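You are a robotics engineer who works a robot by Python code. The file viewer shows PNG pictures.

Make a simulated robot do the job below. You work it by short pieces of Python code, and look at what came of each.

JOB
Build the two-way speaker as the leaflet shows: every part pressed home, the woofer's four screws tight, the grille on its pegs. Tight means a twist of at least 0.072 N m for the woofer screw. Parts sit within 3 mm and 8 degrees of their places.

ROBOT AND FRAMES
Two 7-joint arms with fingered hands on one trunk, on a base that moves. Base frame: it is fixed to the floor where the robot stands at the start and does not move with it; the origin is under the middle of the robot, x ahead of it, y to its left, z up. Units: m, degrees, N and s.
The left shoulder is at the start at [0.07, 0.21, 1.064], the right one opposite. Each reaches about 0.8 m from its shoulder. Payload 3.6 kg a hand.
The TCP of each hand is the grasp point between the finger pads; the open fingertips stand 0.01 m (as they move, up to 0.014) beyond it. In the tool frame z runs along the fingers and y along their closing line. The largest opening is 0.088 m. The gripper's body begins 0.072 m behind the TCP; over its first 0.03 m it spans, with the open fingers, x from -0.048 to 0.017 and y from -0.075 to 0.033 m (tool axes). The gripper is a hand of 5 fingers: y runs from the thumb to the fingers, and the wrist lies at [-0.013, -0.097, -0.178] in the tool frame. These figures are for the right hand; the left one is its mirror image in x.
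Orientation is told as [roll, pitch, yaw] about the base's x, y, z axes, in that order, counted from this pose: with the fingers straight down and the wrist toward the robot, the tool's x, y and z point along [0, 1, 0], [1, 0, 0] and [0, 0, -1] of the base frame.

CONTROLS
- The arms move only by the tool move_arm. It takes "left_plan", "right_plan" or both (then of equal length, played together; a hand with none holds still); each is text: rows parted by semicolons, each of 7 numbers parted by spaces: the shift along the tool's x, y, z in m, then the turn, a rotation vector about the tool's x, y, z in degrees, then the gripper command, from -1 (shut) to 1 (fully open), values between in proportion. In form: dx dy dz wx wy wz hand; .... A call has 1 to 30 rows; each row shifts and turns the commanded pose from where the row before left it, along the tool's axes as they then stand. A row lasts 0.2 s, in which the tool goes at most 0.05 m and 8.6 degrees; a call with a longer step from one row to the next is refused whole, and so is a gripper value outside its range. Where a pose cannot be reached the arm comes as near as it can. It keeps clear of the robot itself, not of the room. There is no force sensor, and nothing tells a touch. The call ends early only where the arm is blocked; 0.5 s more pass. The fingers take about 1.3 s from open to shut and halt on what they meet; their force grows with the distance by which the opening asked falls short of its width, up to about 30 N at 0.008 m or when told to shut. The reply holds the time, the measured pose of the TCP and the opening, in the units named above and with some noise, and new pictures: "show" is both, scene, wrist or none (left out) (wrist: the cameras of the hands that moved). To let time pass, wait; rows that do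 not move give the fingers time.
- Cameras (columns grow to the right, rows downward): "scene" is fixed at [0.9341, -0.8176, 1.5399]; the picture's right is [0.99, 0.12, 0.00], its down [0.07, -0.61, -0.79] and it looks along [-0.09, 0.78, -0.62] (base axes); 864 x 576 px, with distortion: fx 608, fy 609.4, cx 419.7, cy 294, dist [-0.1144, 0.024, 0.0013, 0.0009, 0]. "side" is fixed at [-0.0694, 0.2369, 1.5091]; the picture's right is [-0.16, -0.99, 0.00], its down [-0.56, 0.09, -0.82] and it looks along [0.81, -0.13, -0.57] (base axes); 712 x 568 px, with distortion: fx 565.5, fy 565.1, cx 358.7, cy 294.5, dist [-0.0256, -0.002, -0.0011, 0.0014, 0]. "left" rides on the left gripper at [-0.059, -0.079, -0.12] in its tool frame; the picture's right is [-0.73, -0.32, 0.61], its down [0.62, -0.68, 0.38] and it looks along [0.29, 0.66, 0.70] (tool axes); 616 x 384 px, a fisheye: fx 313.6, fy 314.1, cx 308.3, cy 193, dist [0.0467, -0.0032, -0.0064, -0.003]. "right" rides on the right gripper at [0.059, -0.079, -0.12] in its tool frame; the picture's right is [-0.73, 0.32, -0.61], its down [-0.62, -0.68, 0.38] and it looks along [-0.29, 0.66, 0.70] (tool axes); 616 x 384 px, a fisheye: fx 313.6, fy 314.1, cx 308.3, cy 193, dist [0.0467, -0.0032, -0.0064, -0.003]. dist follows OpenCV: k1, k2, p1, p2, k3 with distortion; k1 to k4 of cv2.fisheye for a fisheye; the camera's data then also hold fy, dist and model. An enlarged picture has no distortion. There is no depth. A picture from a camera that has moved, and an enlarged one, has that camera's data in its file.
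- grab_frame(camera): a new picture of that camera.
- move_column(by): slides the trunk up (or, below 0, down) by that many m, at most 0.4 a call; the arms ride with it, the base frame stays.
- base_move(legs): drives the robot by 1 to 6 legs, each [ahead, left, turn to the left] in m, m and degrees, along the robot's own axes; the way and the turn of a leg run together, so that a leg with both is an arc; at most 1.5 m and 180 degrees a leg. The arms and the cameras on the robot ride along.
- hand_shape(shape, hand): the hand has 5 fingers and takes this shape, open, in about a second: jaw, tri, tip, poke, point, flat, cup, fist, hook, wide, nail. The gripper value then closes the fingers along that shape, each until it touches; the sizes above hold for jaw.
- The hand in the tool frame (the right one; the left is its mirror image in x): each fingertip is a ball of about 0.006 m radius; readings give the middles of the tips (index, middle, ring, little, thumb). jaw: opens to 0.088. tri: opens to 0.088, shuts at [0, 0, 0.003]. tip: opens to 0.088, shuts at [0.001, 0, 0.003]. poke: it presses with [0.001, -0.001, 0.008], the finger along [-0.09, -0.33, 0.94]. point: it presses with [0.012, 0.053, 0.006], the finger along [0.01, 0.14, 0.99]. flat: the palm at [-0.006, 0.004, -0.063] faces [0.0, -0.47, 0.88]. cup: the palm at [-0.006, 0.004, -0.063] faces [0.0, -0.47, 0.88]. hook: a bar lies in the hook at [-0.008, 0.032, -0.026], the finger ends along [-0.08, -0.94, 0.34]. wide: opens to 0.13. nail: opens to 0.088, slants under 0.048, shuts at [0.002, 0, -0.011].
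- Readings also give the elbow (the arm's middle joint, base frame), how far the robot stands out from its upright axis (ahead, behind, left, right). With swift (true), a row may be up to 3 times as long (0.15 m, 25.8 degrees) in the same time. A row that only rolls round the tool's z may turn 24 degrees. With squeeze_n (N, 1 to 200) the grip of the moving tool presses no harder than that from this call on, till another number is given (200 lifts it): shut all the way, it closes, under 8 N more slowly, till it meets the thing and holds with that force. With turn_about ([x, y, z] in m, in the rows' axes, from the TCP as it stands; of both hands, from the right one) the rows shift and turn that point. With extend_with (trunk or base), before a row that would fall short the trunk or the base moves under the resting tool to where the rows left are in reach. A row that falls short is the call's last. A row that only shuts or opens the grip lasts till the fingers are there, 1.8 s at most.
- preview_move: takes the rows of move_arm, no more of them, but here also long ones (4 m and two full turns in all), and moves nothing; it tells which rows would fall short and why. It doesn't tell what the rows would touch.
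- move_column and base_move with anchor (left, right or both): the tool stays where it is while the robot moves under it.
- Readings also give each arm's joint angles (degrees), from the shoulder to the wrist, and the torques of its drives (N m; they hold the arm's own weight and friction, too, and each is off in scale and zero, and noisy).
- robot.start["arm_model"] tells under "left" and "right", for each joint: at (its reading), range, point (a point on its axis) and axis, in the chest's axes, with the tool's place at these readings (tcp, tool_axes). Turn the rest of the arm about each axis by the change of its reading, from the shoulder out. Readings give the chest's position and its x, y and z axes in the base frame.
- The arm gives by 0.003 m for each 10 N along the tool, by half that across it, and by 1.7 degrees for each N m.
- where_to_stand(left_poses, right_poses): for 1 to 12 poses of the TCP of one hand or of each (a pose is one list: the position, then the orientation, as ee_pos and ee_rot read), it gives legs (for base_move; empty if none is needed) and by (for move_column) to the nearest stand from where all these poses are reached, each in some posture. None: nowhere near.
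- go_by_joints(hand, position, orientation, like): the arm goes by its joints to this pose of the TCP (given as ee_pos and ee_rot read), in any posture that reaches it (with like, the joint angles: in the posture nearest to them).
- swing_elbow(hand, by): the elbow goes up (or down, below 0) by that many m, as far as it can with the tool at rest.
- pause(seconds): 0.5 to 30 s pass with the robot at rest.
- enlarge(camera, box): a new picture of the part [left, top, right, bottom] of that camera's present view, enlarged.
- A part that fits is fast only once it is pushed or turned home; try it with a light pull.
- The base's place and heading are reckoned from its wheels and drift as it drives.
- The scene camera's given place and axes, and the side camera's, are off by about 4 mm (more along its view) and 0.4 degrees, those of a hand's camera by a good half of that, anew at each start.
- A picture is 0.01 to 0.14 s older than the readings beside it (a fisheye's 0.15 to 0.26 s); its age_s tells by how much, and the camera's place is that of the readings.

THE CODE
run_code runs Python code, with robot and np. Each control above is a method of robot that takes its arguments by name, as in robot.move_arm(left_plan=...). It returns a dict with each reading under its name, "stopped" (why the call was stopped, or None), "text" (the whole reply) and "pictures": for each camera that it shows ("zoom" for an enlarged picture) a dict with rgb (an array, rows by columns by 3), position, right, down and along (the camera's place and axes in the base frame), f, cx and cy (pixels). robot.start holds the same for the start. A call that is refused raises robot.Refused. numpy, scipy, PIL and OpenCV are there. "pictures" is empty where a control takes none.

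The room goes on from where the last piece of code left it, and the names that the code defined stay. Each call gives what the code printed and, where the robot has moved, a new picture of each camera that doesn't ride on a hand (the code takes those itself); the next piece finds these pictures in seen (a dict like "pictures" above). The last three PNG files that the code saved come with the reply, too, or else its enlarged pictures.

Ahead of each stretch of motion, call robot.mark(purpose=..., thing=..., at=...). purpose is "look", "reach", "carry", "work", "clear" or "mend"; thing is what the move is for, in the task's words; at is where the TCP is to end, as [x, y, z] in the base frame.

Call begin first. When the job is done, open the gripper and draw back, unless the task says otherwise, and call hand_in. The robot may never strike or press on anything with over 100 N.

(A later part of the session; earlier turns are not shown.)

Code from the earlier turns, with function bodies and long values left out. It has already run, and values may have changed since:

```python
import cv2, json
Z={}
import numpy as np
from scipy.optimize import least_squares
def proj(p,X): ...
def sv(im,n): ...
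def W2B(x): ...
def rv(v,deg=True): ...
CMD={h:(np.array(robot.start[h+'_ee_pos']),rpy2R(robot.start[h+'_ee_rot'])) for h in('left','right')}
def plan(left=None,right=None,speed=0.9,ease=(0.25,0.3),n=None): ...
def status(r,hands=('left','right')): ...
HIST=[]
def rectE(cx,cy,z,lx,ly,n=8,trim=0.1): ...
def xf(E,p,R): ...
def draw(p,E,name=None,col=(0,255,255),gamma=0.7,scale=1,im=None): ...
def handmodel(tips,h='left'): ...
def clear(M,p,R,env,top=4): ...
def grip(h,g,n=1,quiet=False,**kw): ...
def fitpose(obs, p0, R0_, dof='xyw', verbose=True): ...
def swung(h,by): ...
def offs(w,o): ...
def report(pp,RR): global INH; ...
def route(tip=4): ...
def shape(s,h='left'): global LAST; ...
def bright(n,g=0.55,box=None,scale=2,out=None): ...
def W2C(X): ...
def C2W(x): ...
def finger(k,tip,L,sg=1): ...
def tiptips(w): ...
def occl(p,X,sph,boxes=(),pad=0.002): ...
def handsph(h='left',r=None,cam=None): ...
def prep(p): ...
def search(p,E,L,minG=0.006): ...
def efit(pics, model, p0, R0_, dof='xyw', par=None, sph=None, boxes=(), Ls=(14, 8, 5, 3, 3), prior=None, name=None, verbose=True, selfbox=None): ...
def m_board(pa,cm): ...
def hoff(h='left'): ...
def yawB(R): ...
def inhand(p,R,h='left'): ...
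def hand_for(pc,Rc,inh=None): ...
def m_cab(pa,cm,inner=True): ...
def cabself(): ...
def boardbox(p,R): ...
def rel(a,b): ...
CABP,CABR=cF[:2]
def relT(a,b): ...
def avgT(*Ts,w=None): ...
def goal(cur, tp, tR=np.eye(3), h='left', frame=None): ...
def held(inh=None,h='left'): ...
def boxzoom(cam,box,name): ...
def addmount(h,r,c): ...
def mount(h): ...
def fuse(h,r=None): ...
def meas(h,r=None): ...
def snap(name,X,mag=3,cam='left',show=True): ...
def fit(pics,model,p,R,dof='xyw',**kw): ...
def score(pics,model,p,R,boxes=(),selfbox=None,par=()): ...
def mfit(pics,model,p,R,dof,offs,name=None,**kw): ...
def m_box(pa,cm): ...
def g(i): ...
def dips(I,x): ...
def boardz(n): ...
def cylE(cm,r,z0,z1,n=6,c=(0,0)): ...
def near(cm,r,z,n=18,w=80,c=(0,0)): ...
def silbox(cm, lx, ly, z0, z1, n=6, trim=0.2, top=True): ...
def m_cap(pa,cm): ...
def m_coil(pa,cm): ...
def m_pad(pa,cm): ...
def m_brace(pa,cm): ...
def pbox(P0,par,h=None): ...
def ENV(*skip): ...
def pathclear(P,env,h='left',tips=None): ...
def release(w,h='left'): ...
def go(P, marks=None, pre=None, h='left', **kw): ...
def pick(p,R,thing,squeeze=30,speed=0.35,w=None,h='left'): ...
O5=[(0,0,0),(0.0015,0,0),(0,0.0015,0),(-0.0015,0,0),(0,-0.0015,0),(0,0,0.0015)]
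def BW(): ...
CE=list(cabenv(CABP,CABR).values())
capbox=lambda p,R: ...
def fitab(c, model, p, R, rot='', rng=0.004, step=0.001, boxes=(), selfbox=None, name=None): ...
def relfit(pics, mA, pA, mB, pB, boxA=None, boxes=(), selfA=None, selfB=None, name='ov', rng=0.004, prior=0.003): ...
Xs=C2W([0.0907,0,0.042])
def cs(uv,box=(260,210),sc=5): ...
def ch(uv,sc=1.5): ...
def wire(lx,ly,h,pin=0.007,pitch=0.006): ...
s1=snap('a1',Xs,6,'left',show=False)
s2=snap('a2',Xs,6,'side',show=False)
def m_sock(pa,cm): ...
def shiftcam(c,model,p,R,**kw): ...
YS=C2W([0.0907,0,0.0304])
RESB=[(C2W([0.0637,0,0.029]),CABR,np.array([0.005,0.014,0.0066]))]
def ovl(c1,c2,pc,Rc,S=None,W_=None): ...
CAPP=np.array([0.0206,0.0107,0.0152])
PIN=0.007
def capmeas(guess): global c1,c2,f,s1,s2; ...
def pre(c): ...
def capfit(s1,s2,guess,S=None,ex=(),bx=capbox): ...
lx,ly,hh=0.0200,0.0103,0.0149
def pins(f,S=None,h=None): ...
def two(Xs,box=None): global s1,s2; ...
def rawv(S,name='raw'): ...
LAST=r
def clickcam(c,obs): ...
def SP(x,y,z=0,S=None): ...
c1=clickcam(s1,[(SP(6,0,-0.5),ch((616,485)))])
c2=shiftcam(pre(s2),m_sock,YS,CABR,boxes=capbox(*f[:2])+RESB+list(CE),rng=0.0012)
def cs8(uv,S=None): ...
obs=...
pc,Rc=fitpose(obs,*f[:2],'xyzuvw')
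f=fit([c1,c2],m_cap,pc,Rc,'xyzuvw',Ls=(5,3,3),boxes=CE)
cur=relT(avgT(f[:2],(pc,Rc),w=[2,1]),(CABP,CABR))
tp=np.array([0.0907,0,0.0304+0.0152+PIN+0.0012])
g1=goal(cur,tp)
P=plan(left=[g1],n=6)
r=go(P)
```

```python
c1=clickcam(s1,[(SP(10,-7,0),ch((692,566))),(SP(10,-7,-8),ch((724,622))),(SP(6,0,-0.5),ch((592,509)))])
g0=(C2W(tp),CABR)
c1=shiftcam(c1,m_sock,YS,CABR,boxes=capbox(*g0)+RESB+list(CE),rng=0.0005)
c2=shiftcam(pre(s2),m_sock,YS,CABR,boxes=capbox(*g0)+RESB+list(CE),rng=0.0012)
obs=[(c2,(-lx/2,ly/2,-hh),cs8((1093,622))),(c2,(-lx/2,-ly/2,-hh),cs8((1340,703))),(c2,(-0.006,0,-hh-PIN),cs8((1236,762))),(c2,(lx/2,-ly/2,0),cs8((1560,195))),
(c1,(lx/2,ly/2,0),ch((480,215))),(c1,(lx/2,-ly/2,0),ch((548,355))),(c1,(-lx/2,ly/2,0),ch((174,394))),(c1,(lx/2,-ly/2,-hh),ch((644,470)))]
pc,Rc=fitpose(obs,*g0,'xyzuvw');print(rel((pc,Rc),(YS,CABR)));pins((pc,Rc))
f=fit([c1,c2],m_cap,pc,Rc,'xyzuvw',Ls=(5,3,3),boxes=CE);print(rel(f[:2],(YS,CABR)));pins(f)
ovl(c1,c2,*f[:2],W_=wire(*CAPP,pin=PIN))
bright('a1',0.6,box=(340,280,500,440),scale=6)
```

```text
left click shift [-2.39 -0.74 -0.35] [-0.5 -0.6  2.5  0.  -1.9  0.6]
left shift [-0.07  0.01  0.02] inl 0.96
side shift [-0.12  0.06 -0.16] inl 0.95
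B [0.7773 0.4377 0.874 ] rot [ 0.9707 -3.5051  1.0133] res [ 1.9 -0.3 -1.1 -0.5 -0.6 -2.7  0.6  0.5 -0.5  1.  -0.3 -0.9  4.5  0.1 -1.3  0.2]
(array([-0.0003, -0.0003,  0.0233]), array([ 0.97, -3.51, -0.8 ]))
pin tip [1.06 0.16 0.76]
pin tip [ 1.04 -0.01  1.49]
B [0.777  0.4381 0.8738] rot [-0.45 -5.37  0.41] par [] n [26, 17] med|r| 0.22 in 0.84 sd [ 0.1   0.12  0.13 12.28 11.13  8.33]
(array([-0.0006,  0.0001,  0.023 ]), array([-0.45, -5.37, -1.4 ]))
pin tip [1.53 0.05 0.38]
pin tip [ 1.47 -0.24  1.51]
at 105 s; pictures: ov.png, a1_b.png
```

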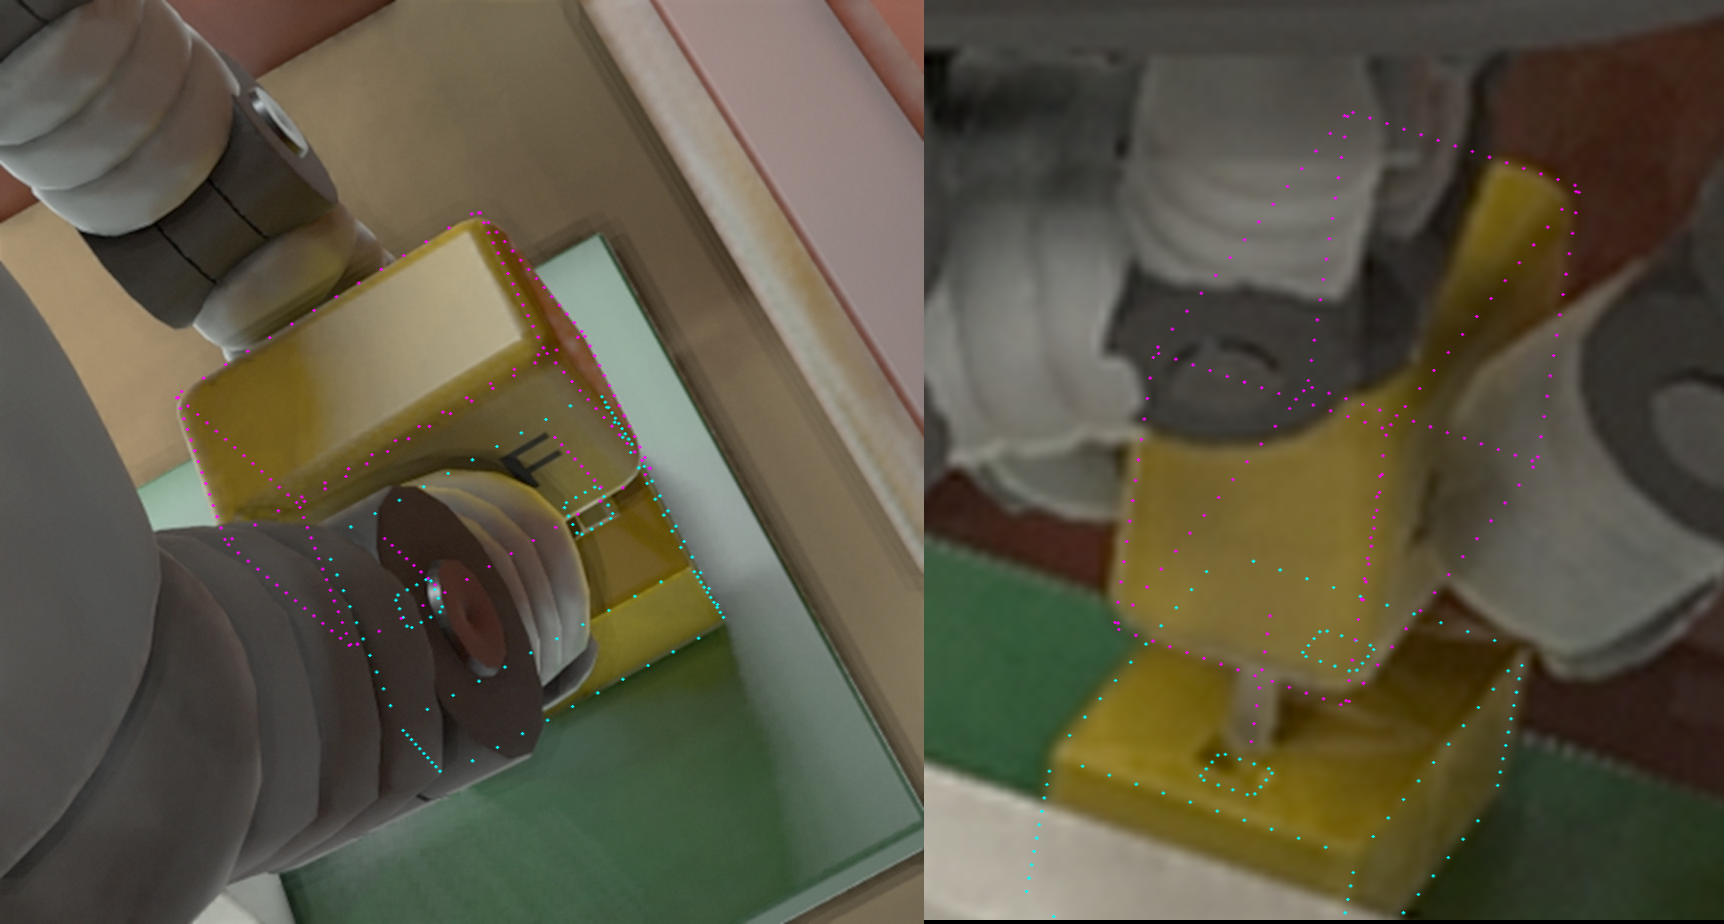

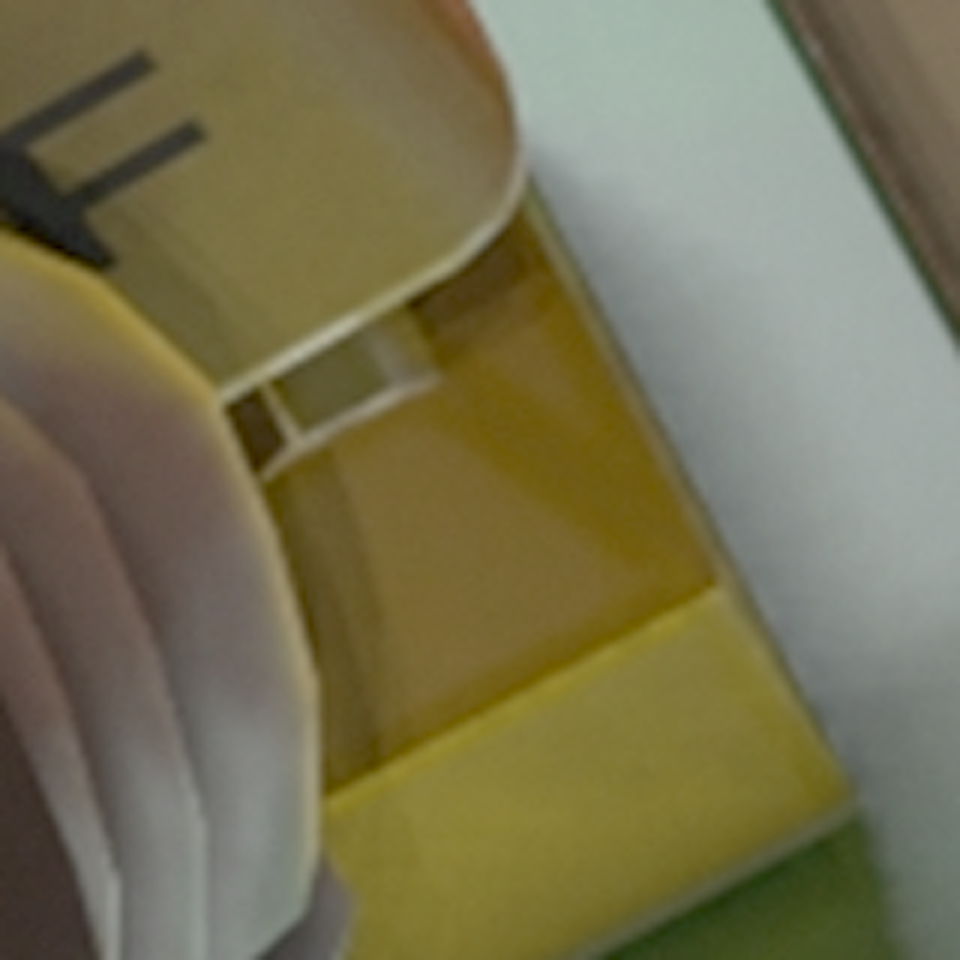

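```python
cur=relT(avgT(f[:2],(pc,Rc),w=[1,1]),(CABP,CABR))
tp=np.array([0.0907,0,0.0304+0.0152+PIN+0.0004])
g1=goal(cur,tp)
m0=meas('left');inh=inhand(*avgT(f[:2],(pc,Rc)))
P=plan(left=[g1],n=3)
robot.mark(purpose='mend',thing='capacitor',at=[float(x) for x in g1[0]])
r=go(P);print(r['left_fingertips']);g0=held(inh);pins(g0)
two(Xs);rawv(YS,'r1')
def autocap(g0):
    global c1,c2,f
    c1=shiftcam(pre(s1),m_sock,YS,CABR,boxes=capbox(*g0)+RESB+list(CE),rng=0.0012)
    c2=shiftcam(pre(s2),m_sock,YS,CABR,boxes=capbox(*g0)+RESB+list(CE),rng=0.0012)
    f=mfit([c1,c2],m_cap,*g0,'xyzuvw',np.array(O5)*0.5,Ls=(5,3,3),boxes=CE);print(rel(f[:2],(YS,CABR)));pins(f)
    ovl(c1,c2,*f[:2],W_=wire(*CAPP,pin=PIN))
autocap(g0)
```

```text
left B [0.7728 0.4359 0.8664] err mm [-1.   2.  -2.2] rot err [-0.2   0.04  0.09] w 0.0103 q [-8.4, 12.7, -40.9, 101.3, -32.3, -62.8, 80.9] elbow [0.46 0.2  1.08]
t 106.3 chest z 1.3807 stopped None
[[-0.0009, 0.0101, 0.0035], [0.0079, -0.0018, -0.0463], [0.0212, -0.0049, -0.0535], [0.0308, -0.0054, -0.0567], [-0.0021, -0.01, 0.0014]]
pin tip [-0.06  0.07  0.06]
pin tip [-0.06  0.03  0.08]
left shift [-0.44 -0.44 -0.19] inl 0.97
side shift [-0.12  0.06 -0.17] inl 0.95
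scores [0.78 0.67 0.63 0.6  0.6  0.46] B [0.7779 0.4388 0.8728] rot [-0.76 -1.62  2.09] par [] n [23, 19] med|r| 0.38 in 0.90 sd [ 0.1   0.16  0.17 11.25  9.04  9.18]
(array([0.0003, 0.0008, 0.0221]), array([-0.76, -1.62,  0.27]))
pin tip [ 0.95  0.43 -0.24]
pin tip [0.95 0.49 0.1 ]
at 106 s; pictures: scene, side, r1.png, ov.png
```

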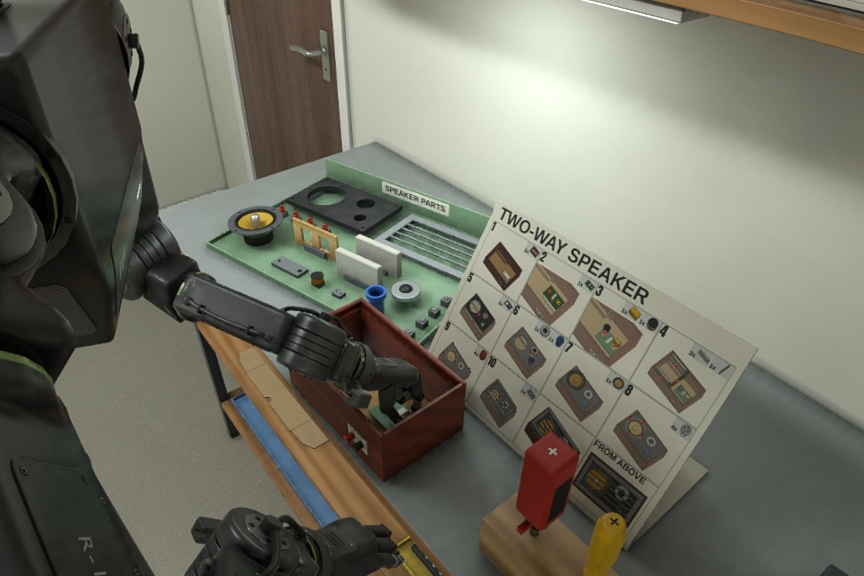

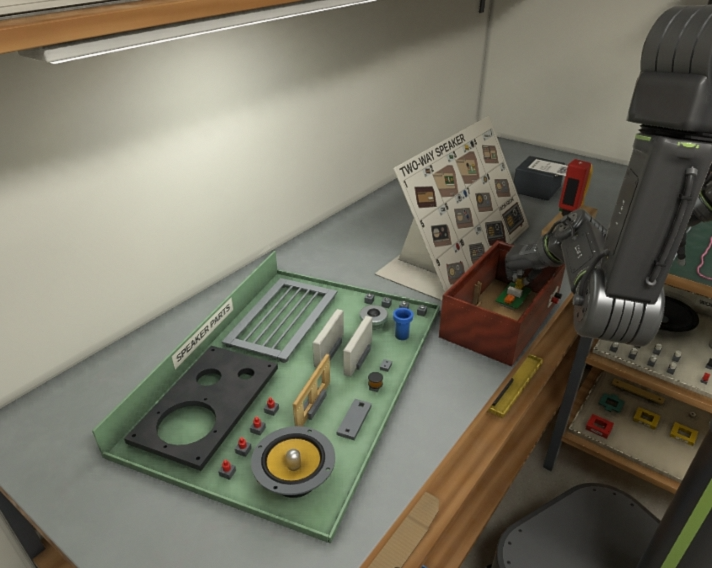

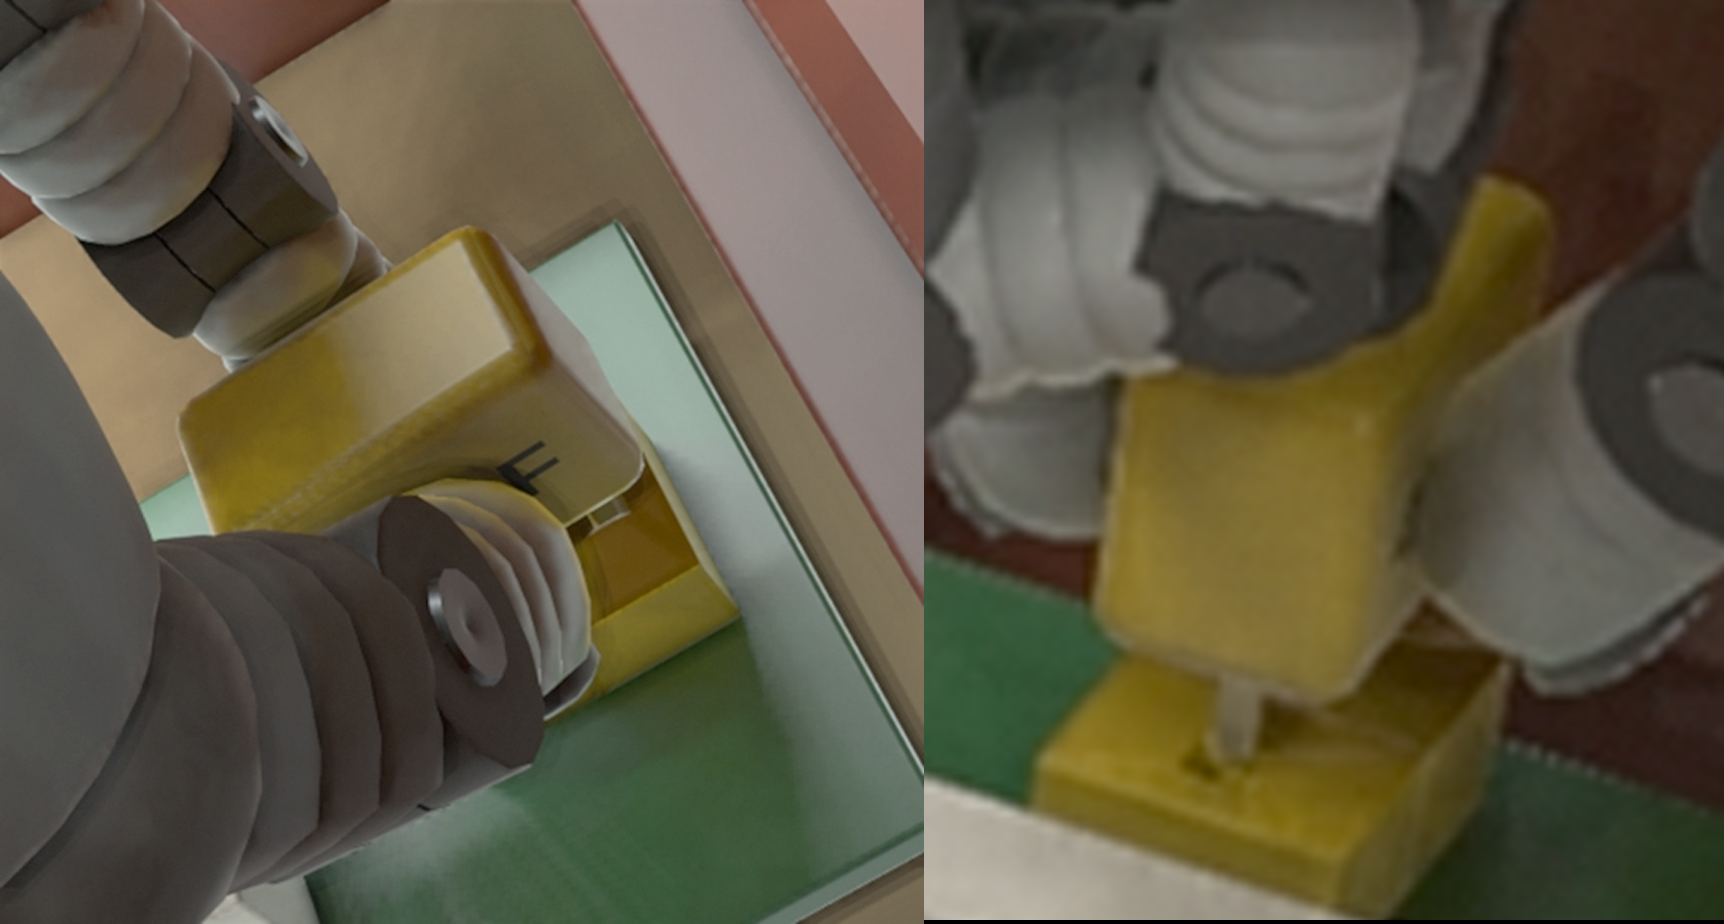

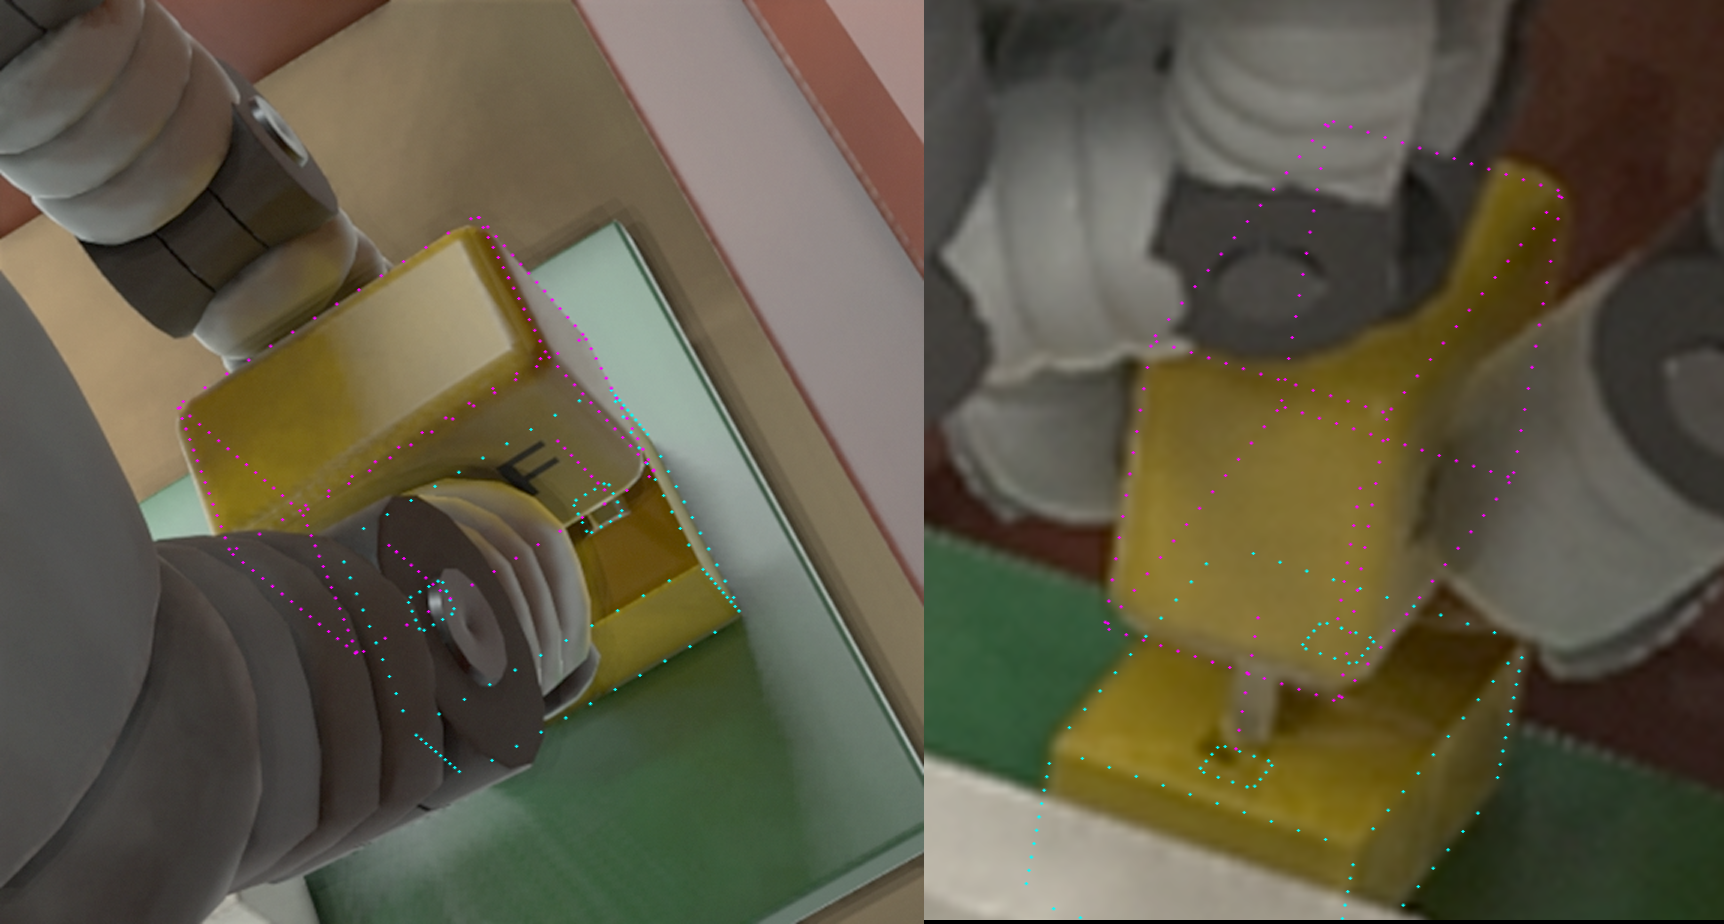

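```python
z1=snap('z1',SP(6,0,0),24,'left',show=False);bright('z1',0.6,scale=1.5)
z2=snap('z2',SP(-6,0,0),40,'side',show=False);bright('z2',0.6,scale=1.2)
print(Z['z1']['rgb'].shape,Z['z2']['rgb'].shape)
```

```text
(616, 616, 3) (571, 712, 3)
at 106 s; pictures: z1_b.png, z2_b.png
```

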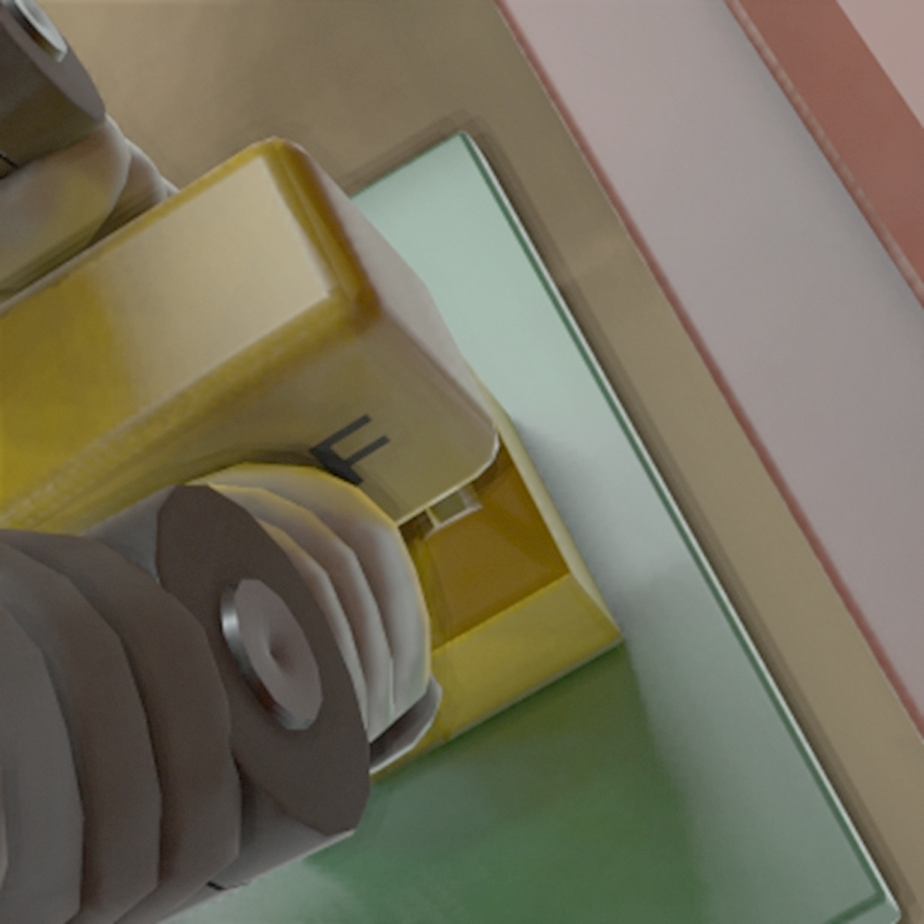

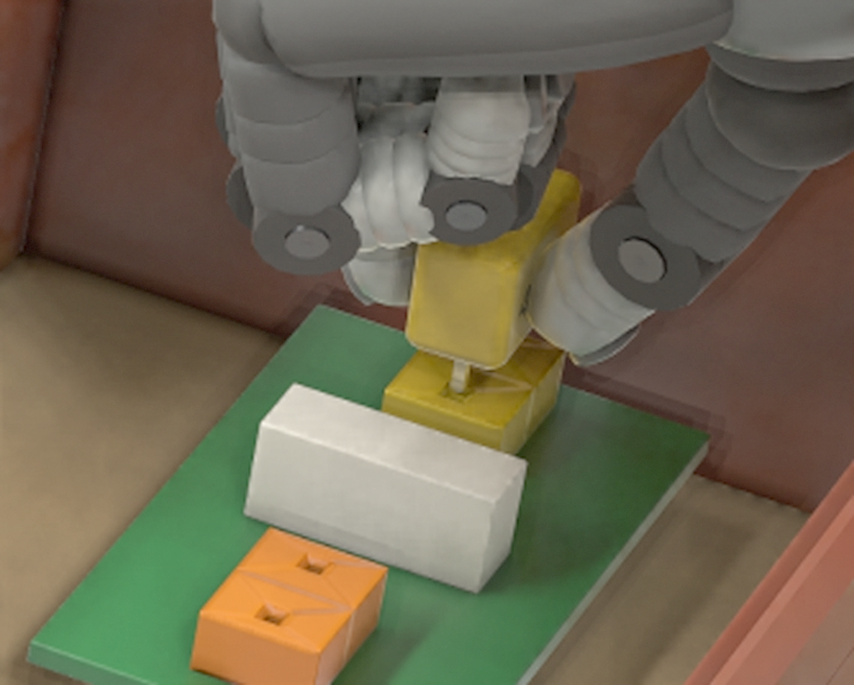

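```python
print(Z['z2']['f'],Z['a2']['f'],Z['z1']['f'],Z['a1']['f'])
bright('z2',0.6,box=(310,260,480,400),scale=6)
bright('z1',0.6,box=(240,280,380,420),scale=7)
```

```text
8594.8 3366.4 2297.9 1786.0
at 106 s; pictures: z2_b.png, z1_b.png
```

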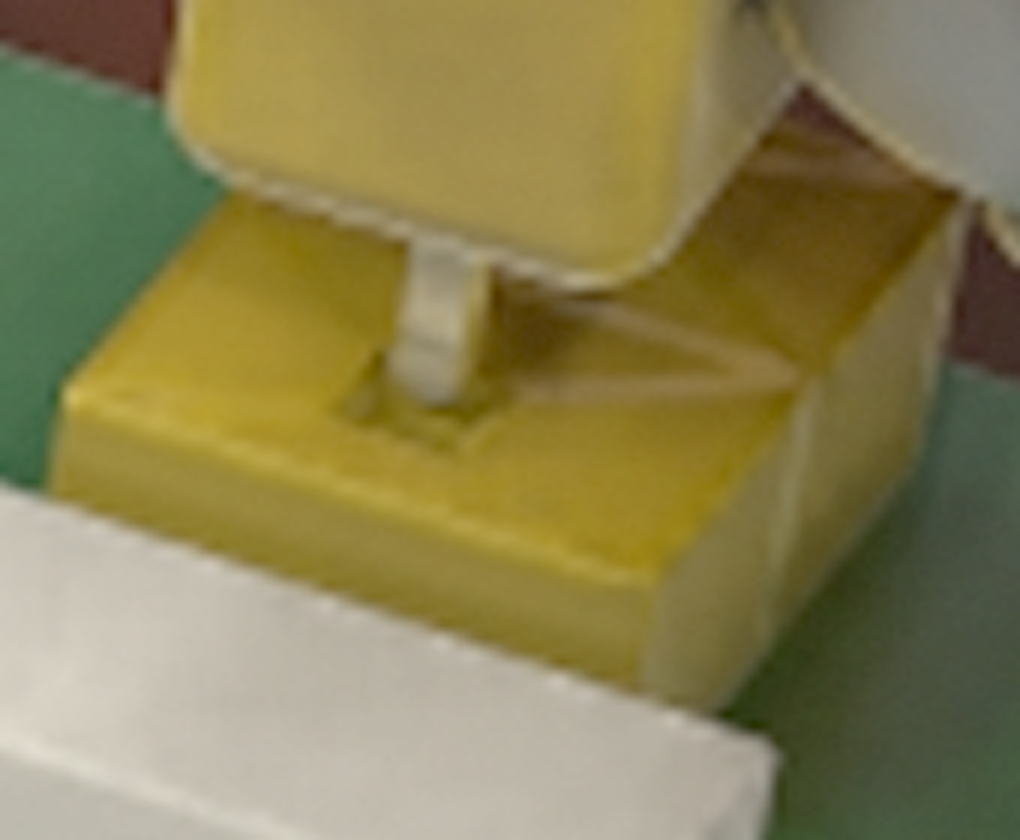

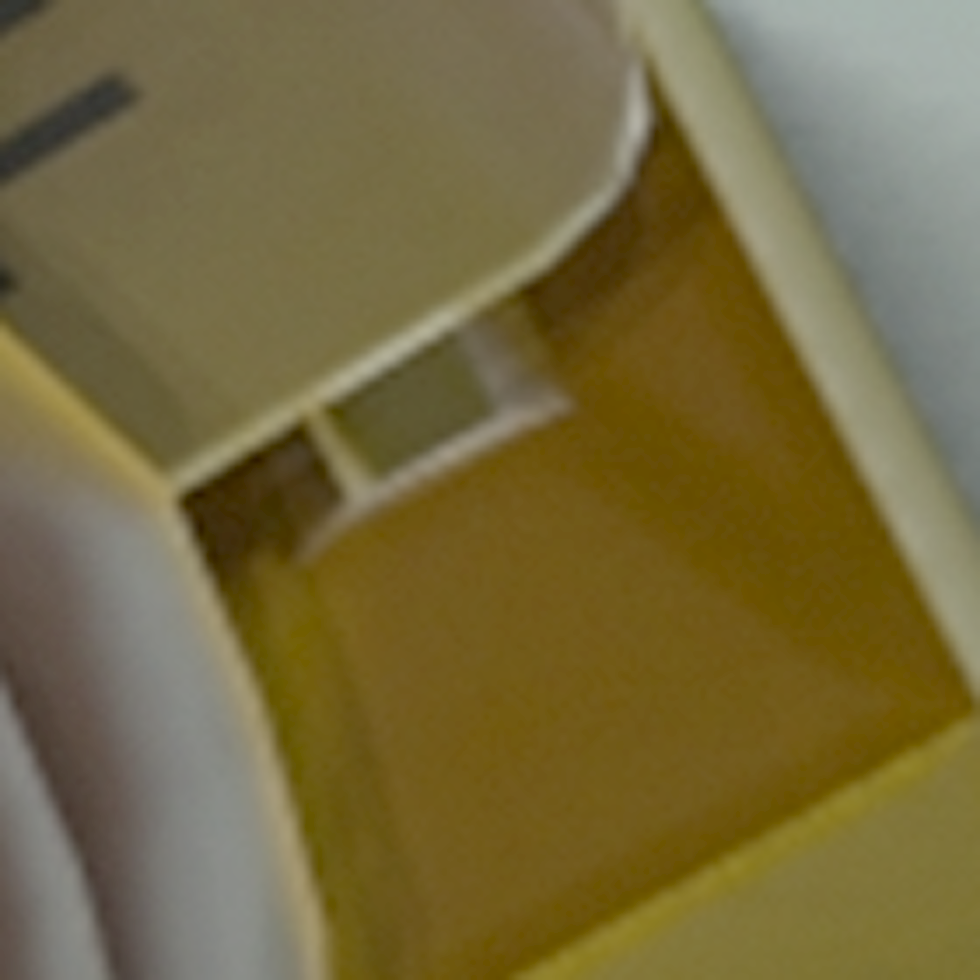

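```python
def two(Xs):
    global s1,s2
    s1=snap('a1',Xs,6,'left',show=False);s2=snap('a2',Xs,16,'side',show=False)
def crop2(c,im,S,sc):
    u,v=proj(c,S+[0,0,0.012]);k=c['f']/3366.4;u=int(u);v=int(v)
    return im[int(max(0,v-58*k)*sc):int((v+57*k)*sc),int(max(0,u-50*k)*sc):int((u+50*k)*sc)],(int(max(0,u-50*k)*sc),int(max(0,v-58*k)*sc))
def ovl(c1,c2,pc=None,Rc=None,S=None,W_=None,name='ov'):
    global CROP
    S=YS if S is None else S;out=[]
    for c in(c1,c2):
        hand=c['cam'] in('left','right');sc=1.5 if hand else 3
        im=draw(c,None,scale=sc)
        if pc is not None:
            E=np.vstack([xf(m_sock([],(c['position']-S)@CABR),S,CABR)]+[xf(rectE(s*0.006,0,0,0.0028,0.0028,4),S,CABR) for s in(-1,1)])
            im=draw(c,xf(W_,pc,Rc),scale=sc,col=(255,0,255),im=draw(c,E,scale=sc,im=im))
        if not hand: im,CROP=crop2(c,im,S,sc)
        out.append(im)
    H=max(i.shape[0] for i in out);sv(np.hstack([np.pad(i,((0,H-i.shape[0]),(0,0),(0,0))) for i in out]),name+'.png')
def cs8(uv): return (np.array(uv)-[924,0]+CROP+0.5)/3-0.5
two(Xs)
g0=f[:2]
c1=shiftcam(pre(s1),m_sock,YS,CABR,boxes=capbox(*g0)+RESB+list(CE),rng=0.0012)
c2=shiftcam(pre(s2),m_sock,YS,CABR,boxes=capbox(*g0)+RESB+list(CE),rng=0.0012)
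f=fit([c1,c2],m_cap,*g0,'xyzuvw',Ls=(8,5,3,3),boxes=CE,par=list(CAPP));print(rel(f[:2],(YS,CABR)));pins(f)
ovl(c1,c2,*f[:2],W_=wire(*f[2],pin=PIN))
```

```text
left shift [-0.42 -0.44 -0.2 ] inl 0.96
side shift [-0.09 -0.05 -0.15] inl 0.95
B [0.7775 0.4385 0.8728] rot [-0.91 -2.68  1.65] par [0.0209 0.0112 0.0147] n [26, 19] med|r| 0.35 in 0.87 sd [ 0.12  0.13  0.15 16.09 16.2  10.63  0.13  0.18  0.22]
(array([-0.    ,  0.0005,  0.0221]), array([-0.91, -2.68, -0.16]))
pin tip [ 1.02  0.19 -0.35]
pin tip [1.01 0.16 0.21]
at 106 s; pictures: ov.png
```

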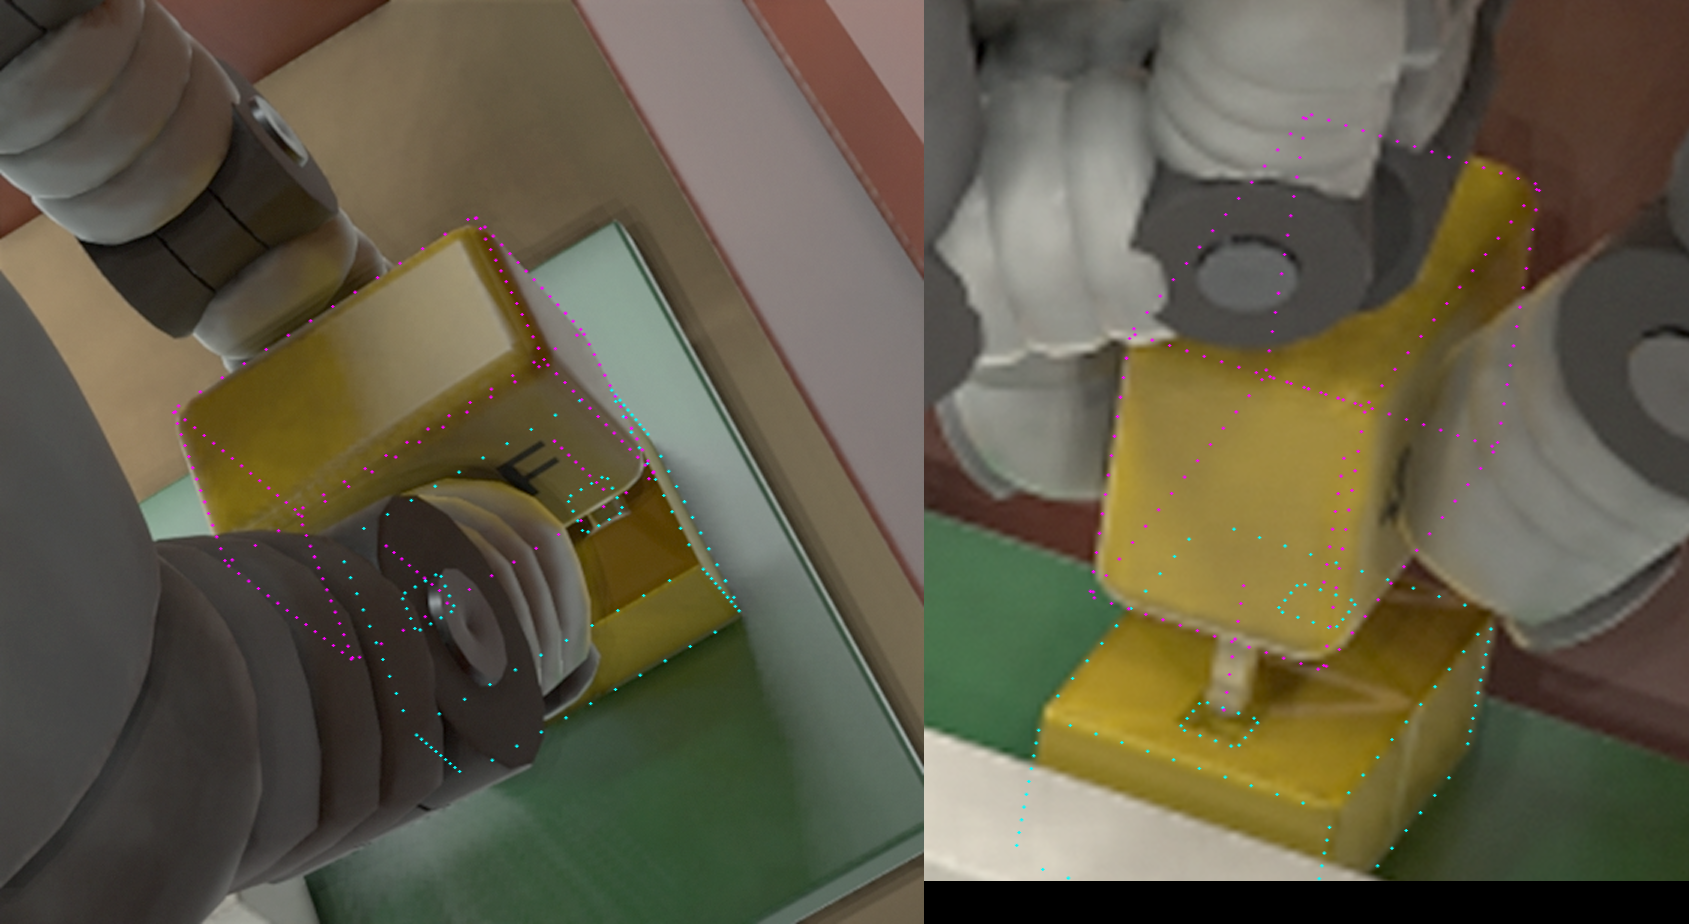

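```python
CAPP=np.array([0.021,0.011,0.015]);PIN=0.007
inh=inhand(*f[:2]);cur=relT(f[:2],(CABP,CABR))
tp=np.array([0.0907,0,0.0304+0.015+PIN+0.0010])
g1=goal(cur,tp,rv([-0.4,-1.0,0]));g1=(g1[0]+CABR@[-0.0004,0,0],g1[1])
p,R=CMD['left']
P=plan(left=[(p+[0,0,0.0008],R),g1],n=3)
robot.mark(purpose='mend',thing='capacitor',at=[float(x) for x in g1[0]])
r=go(P);g0=held(inh);pins(g0)
two(Xs)
def autocap(g0):
    global c1,c2,f
    c1=shiftcam(pre(s1),m_sock,YS,CABR,boxes=capbox(*g0)+RESB+list(CE),rng=0.0012)
    c2=shiftcam(pre(s2),m_sock,YS,CABR,boxes=capbox(*g0)+RESB+list(CE),rng=0.0012)
    f=mfit([c1,c2],m_cap,*g0,'xyzuvw',np.array(O5)*0.5,Ls=(8,5,3,3),boxes=CE);print(rel(f[:2],(YS,CABR)));pins(f)
    ovl(c1,c2,*f[:2],W_=wire(*CAPP,pin=PIN))
autocap(g0)
```

```text
left B [0.7734 0.4362 0.8667] err mm [ 0.3  2.7 -2.8] rot err [-0.11 -0.05 -0.19] w 0.0103 q [-8.1, 11.9, -41.4, 101.0, -33.5, -64.4, 80.2] elbow [0.47 0.2  1.08]
t 107.2 chest z 1.3807 stopped None
pin tip [1.27 0.6  0.26]
pin tip [1.26 0.54 0.49]
left shift [-0.12  0.06  0.07] inl 0.97
side shift [-0.08 -0.05 -0.15] inl 0.90
scores [0.7  0.68 0.61 0.6  0.59 0.49] B [0.7781 0.4384 0.8735] rot [-1.07 -0.75  2.06] par [] n [23, 18] med|r| 0.30 in 0.80 sd [0.07 0.08 0.06 9.75 8.66 5.62]
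(array([0.0006, 0.0004, 0.0228]), array([-1.07, -0.75,  0.25]))
pin tip [ 0.84 -0.01  0.7 ]
pin tip [0.84 0.05 0.86]
at 107 s; pictures: scene, side, ov.png
```

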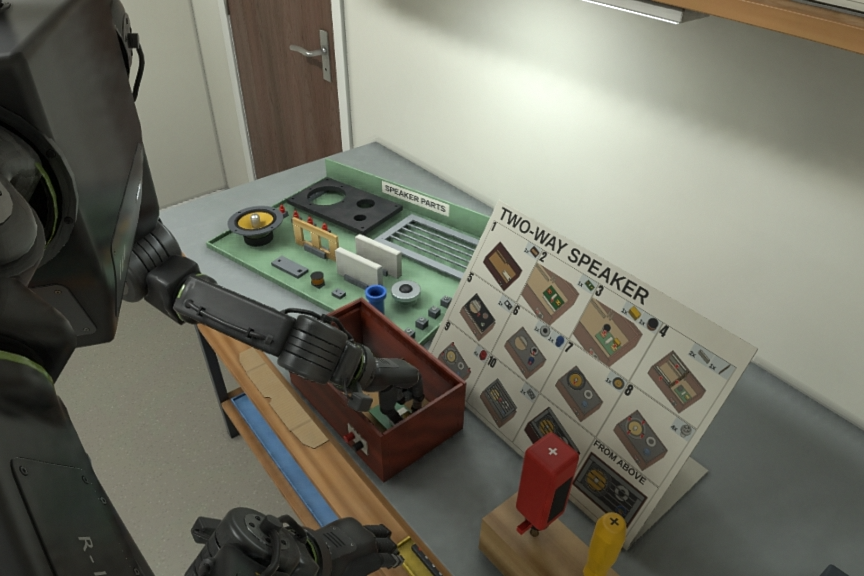

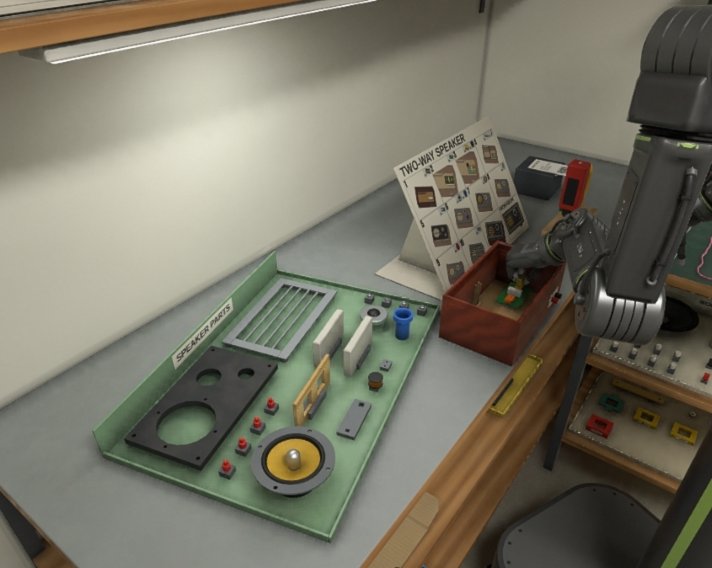

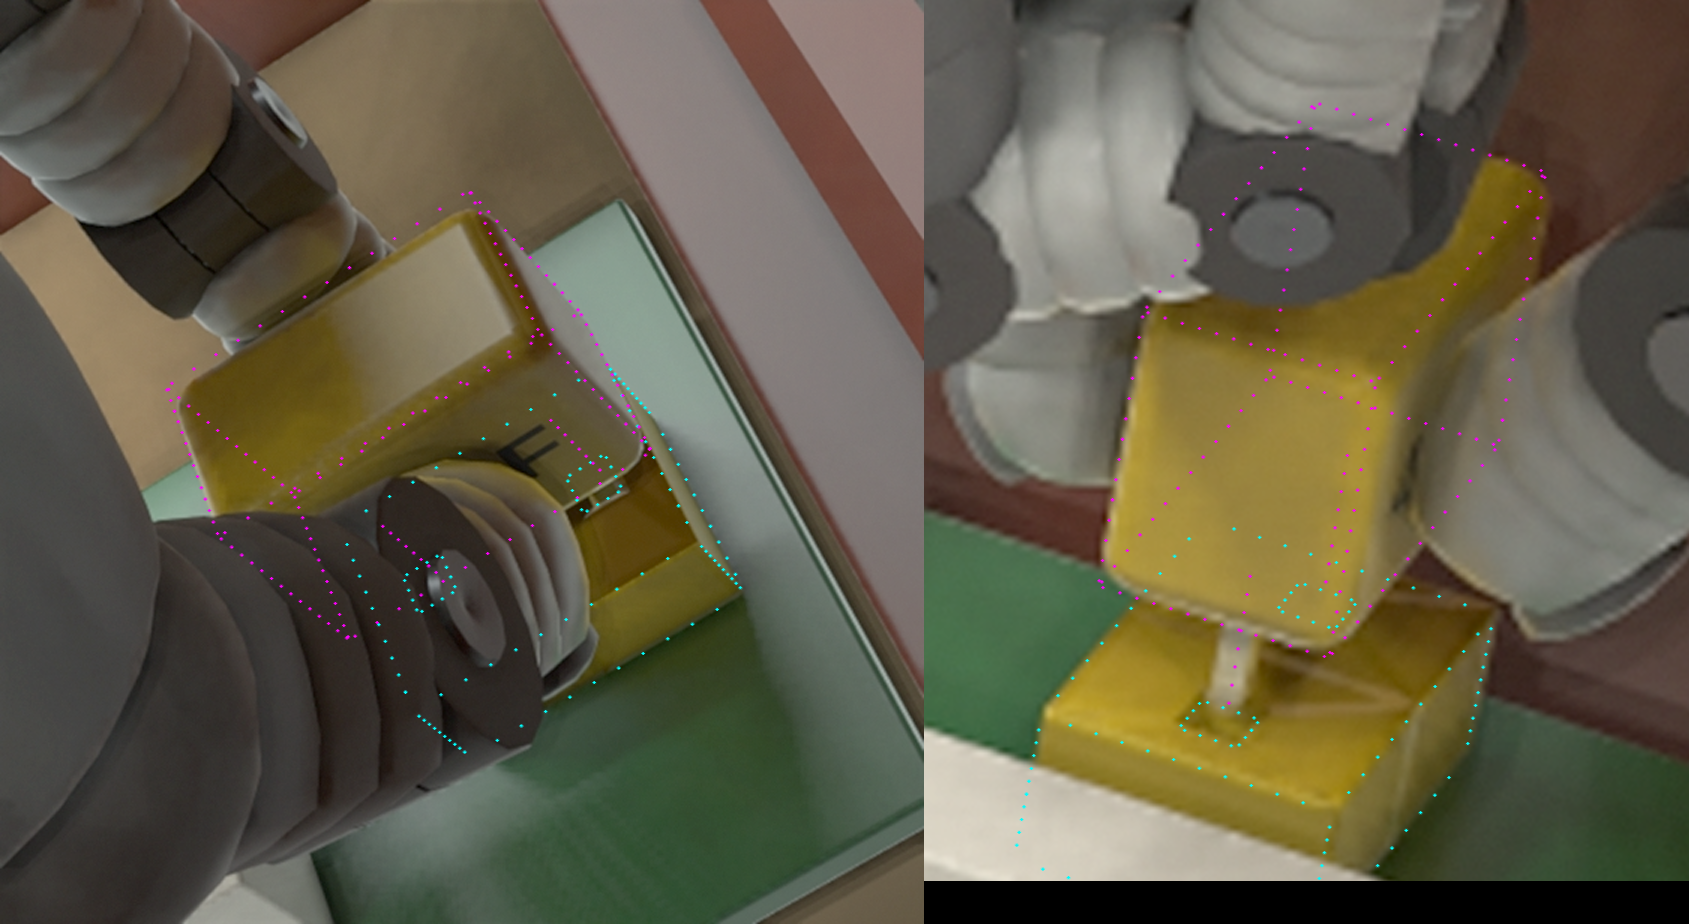

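```python
z3=snap('z3',SP(-6,0,0),40,'side',show=False)
def cr(n,box,sc,g=0.7):
    im=Z[n]['rgb'][box[1]:box[3],box[0]:box[2]];im=cv2.resize(im,None,fx=sc,fy=sc,interpolation=cv2.INTER_LANCZOS4);return np.clip(255*(im/255.)**g,0,255).astype(np.uint8)
z4=snap('z4',SP(-6,0,0),40,'side',show=False);z5=snap('z5',SP(-6,0,0),40,'side',show=False)
Z['zav']={'rgb':np.mean([Z[k]['rgb'].astype(float) for k in('z3','z4','z5')],0).astype(np.uint8)}
sv(np.hstack([cr('z2',(340,270,430,360),9),cr('zav',(340,270,430,360),9)]),'cmp.png')
```

```text
at 107 s; pictures: cmp.png
```

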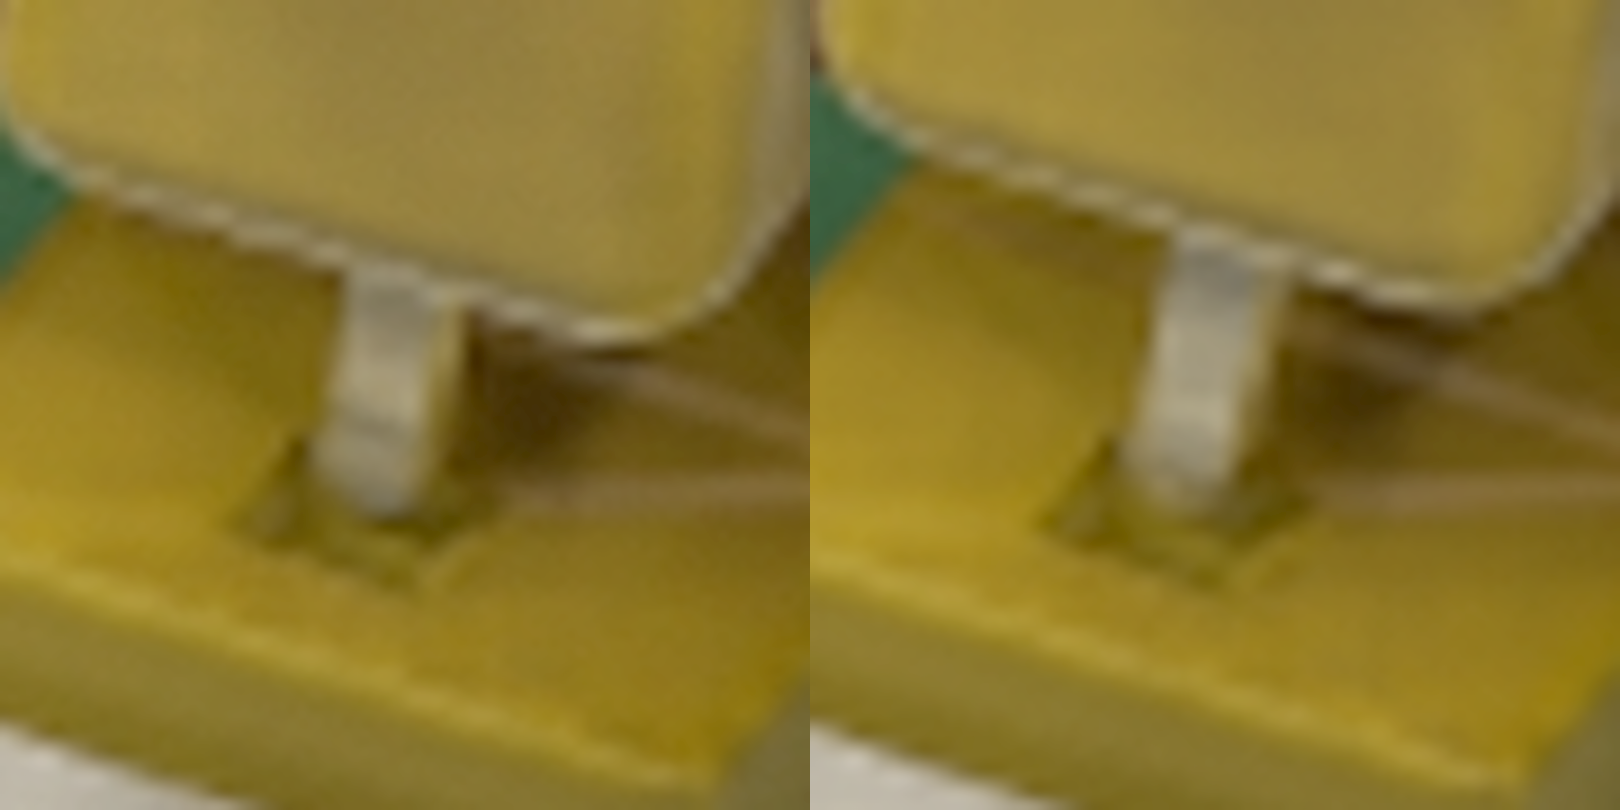

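```python
inh=inhand(*f[:2])
p,R=CMD['left'];p1=p+CABR@[-0.0008,0,0];p2=p1+[0,0,-0.0035]
P={'left':[(p1,R,-1),(p1+[0,0,-0.0005],R,-1),(p1+[0,0,-0.002],R,-1),(p2,R,-1)]}
robot.mark(purpose='carry',thing='capacitor',at=[float(x) for x in p2])
r=go(P);g0=held(inh);pins(g0);print(r['left_fingertips'])
two(Xs);autocap(g0)
```

```text
left B [0.7726 0.4362 0.866 ] err mm [ 0.3  2.7 -0. ] rot err [-0.06 -0.06 -0.16] w 0.0104 q [-8.2, 12.0, -41.3, 100.7, -33.7, -64.0, 80.4] elbow [0.47 0.21 1.08]
t 108.4 chest z 1.3808 stopped None
pin tip [ 0.04 -0.01 -0.01]
pin tip [0.04 0.04 0.15]
[[-0.0009, 0.0101, 0.0035], [0.0079, -0.0018, -0.0463], [0.0212, -0.0049, -0.0535], [0.0308, -0.0054, -0.0567], [-0.0021, -0.01, 0.0014]]
left shift [0.67 0.89 0.43] inl 0.93
side shift [-0.09 -0.04 -0.16] inl 0.97
scores [0.82 0.64 0.59 0.59 0.57 0.57] B [0.7764 0.4376 0.8721] rot [ 1.41 -0.84  1.45] par [] n [25, 18] med|r| 0.26 in 0.95 sd [0.07 0.08 0.07 8.38 8.52 6.74]
(array([-0.0012, -0.0003,  0.0214]), array([ 1.41, -0.84, -0.36]))
pin tip [-0.82  0.23 -0.69]
pin tip [-0.83  0.15 -0.51]
at 108 s; pictures: scene, side, ov.png
```

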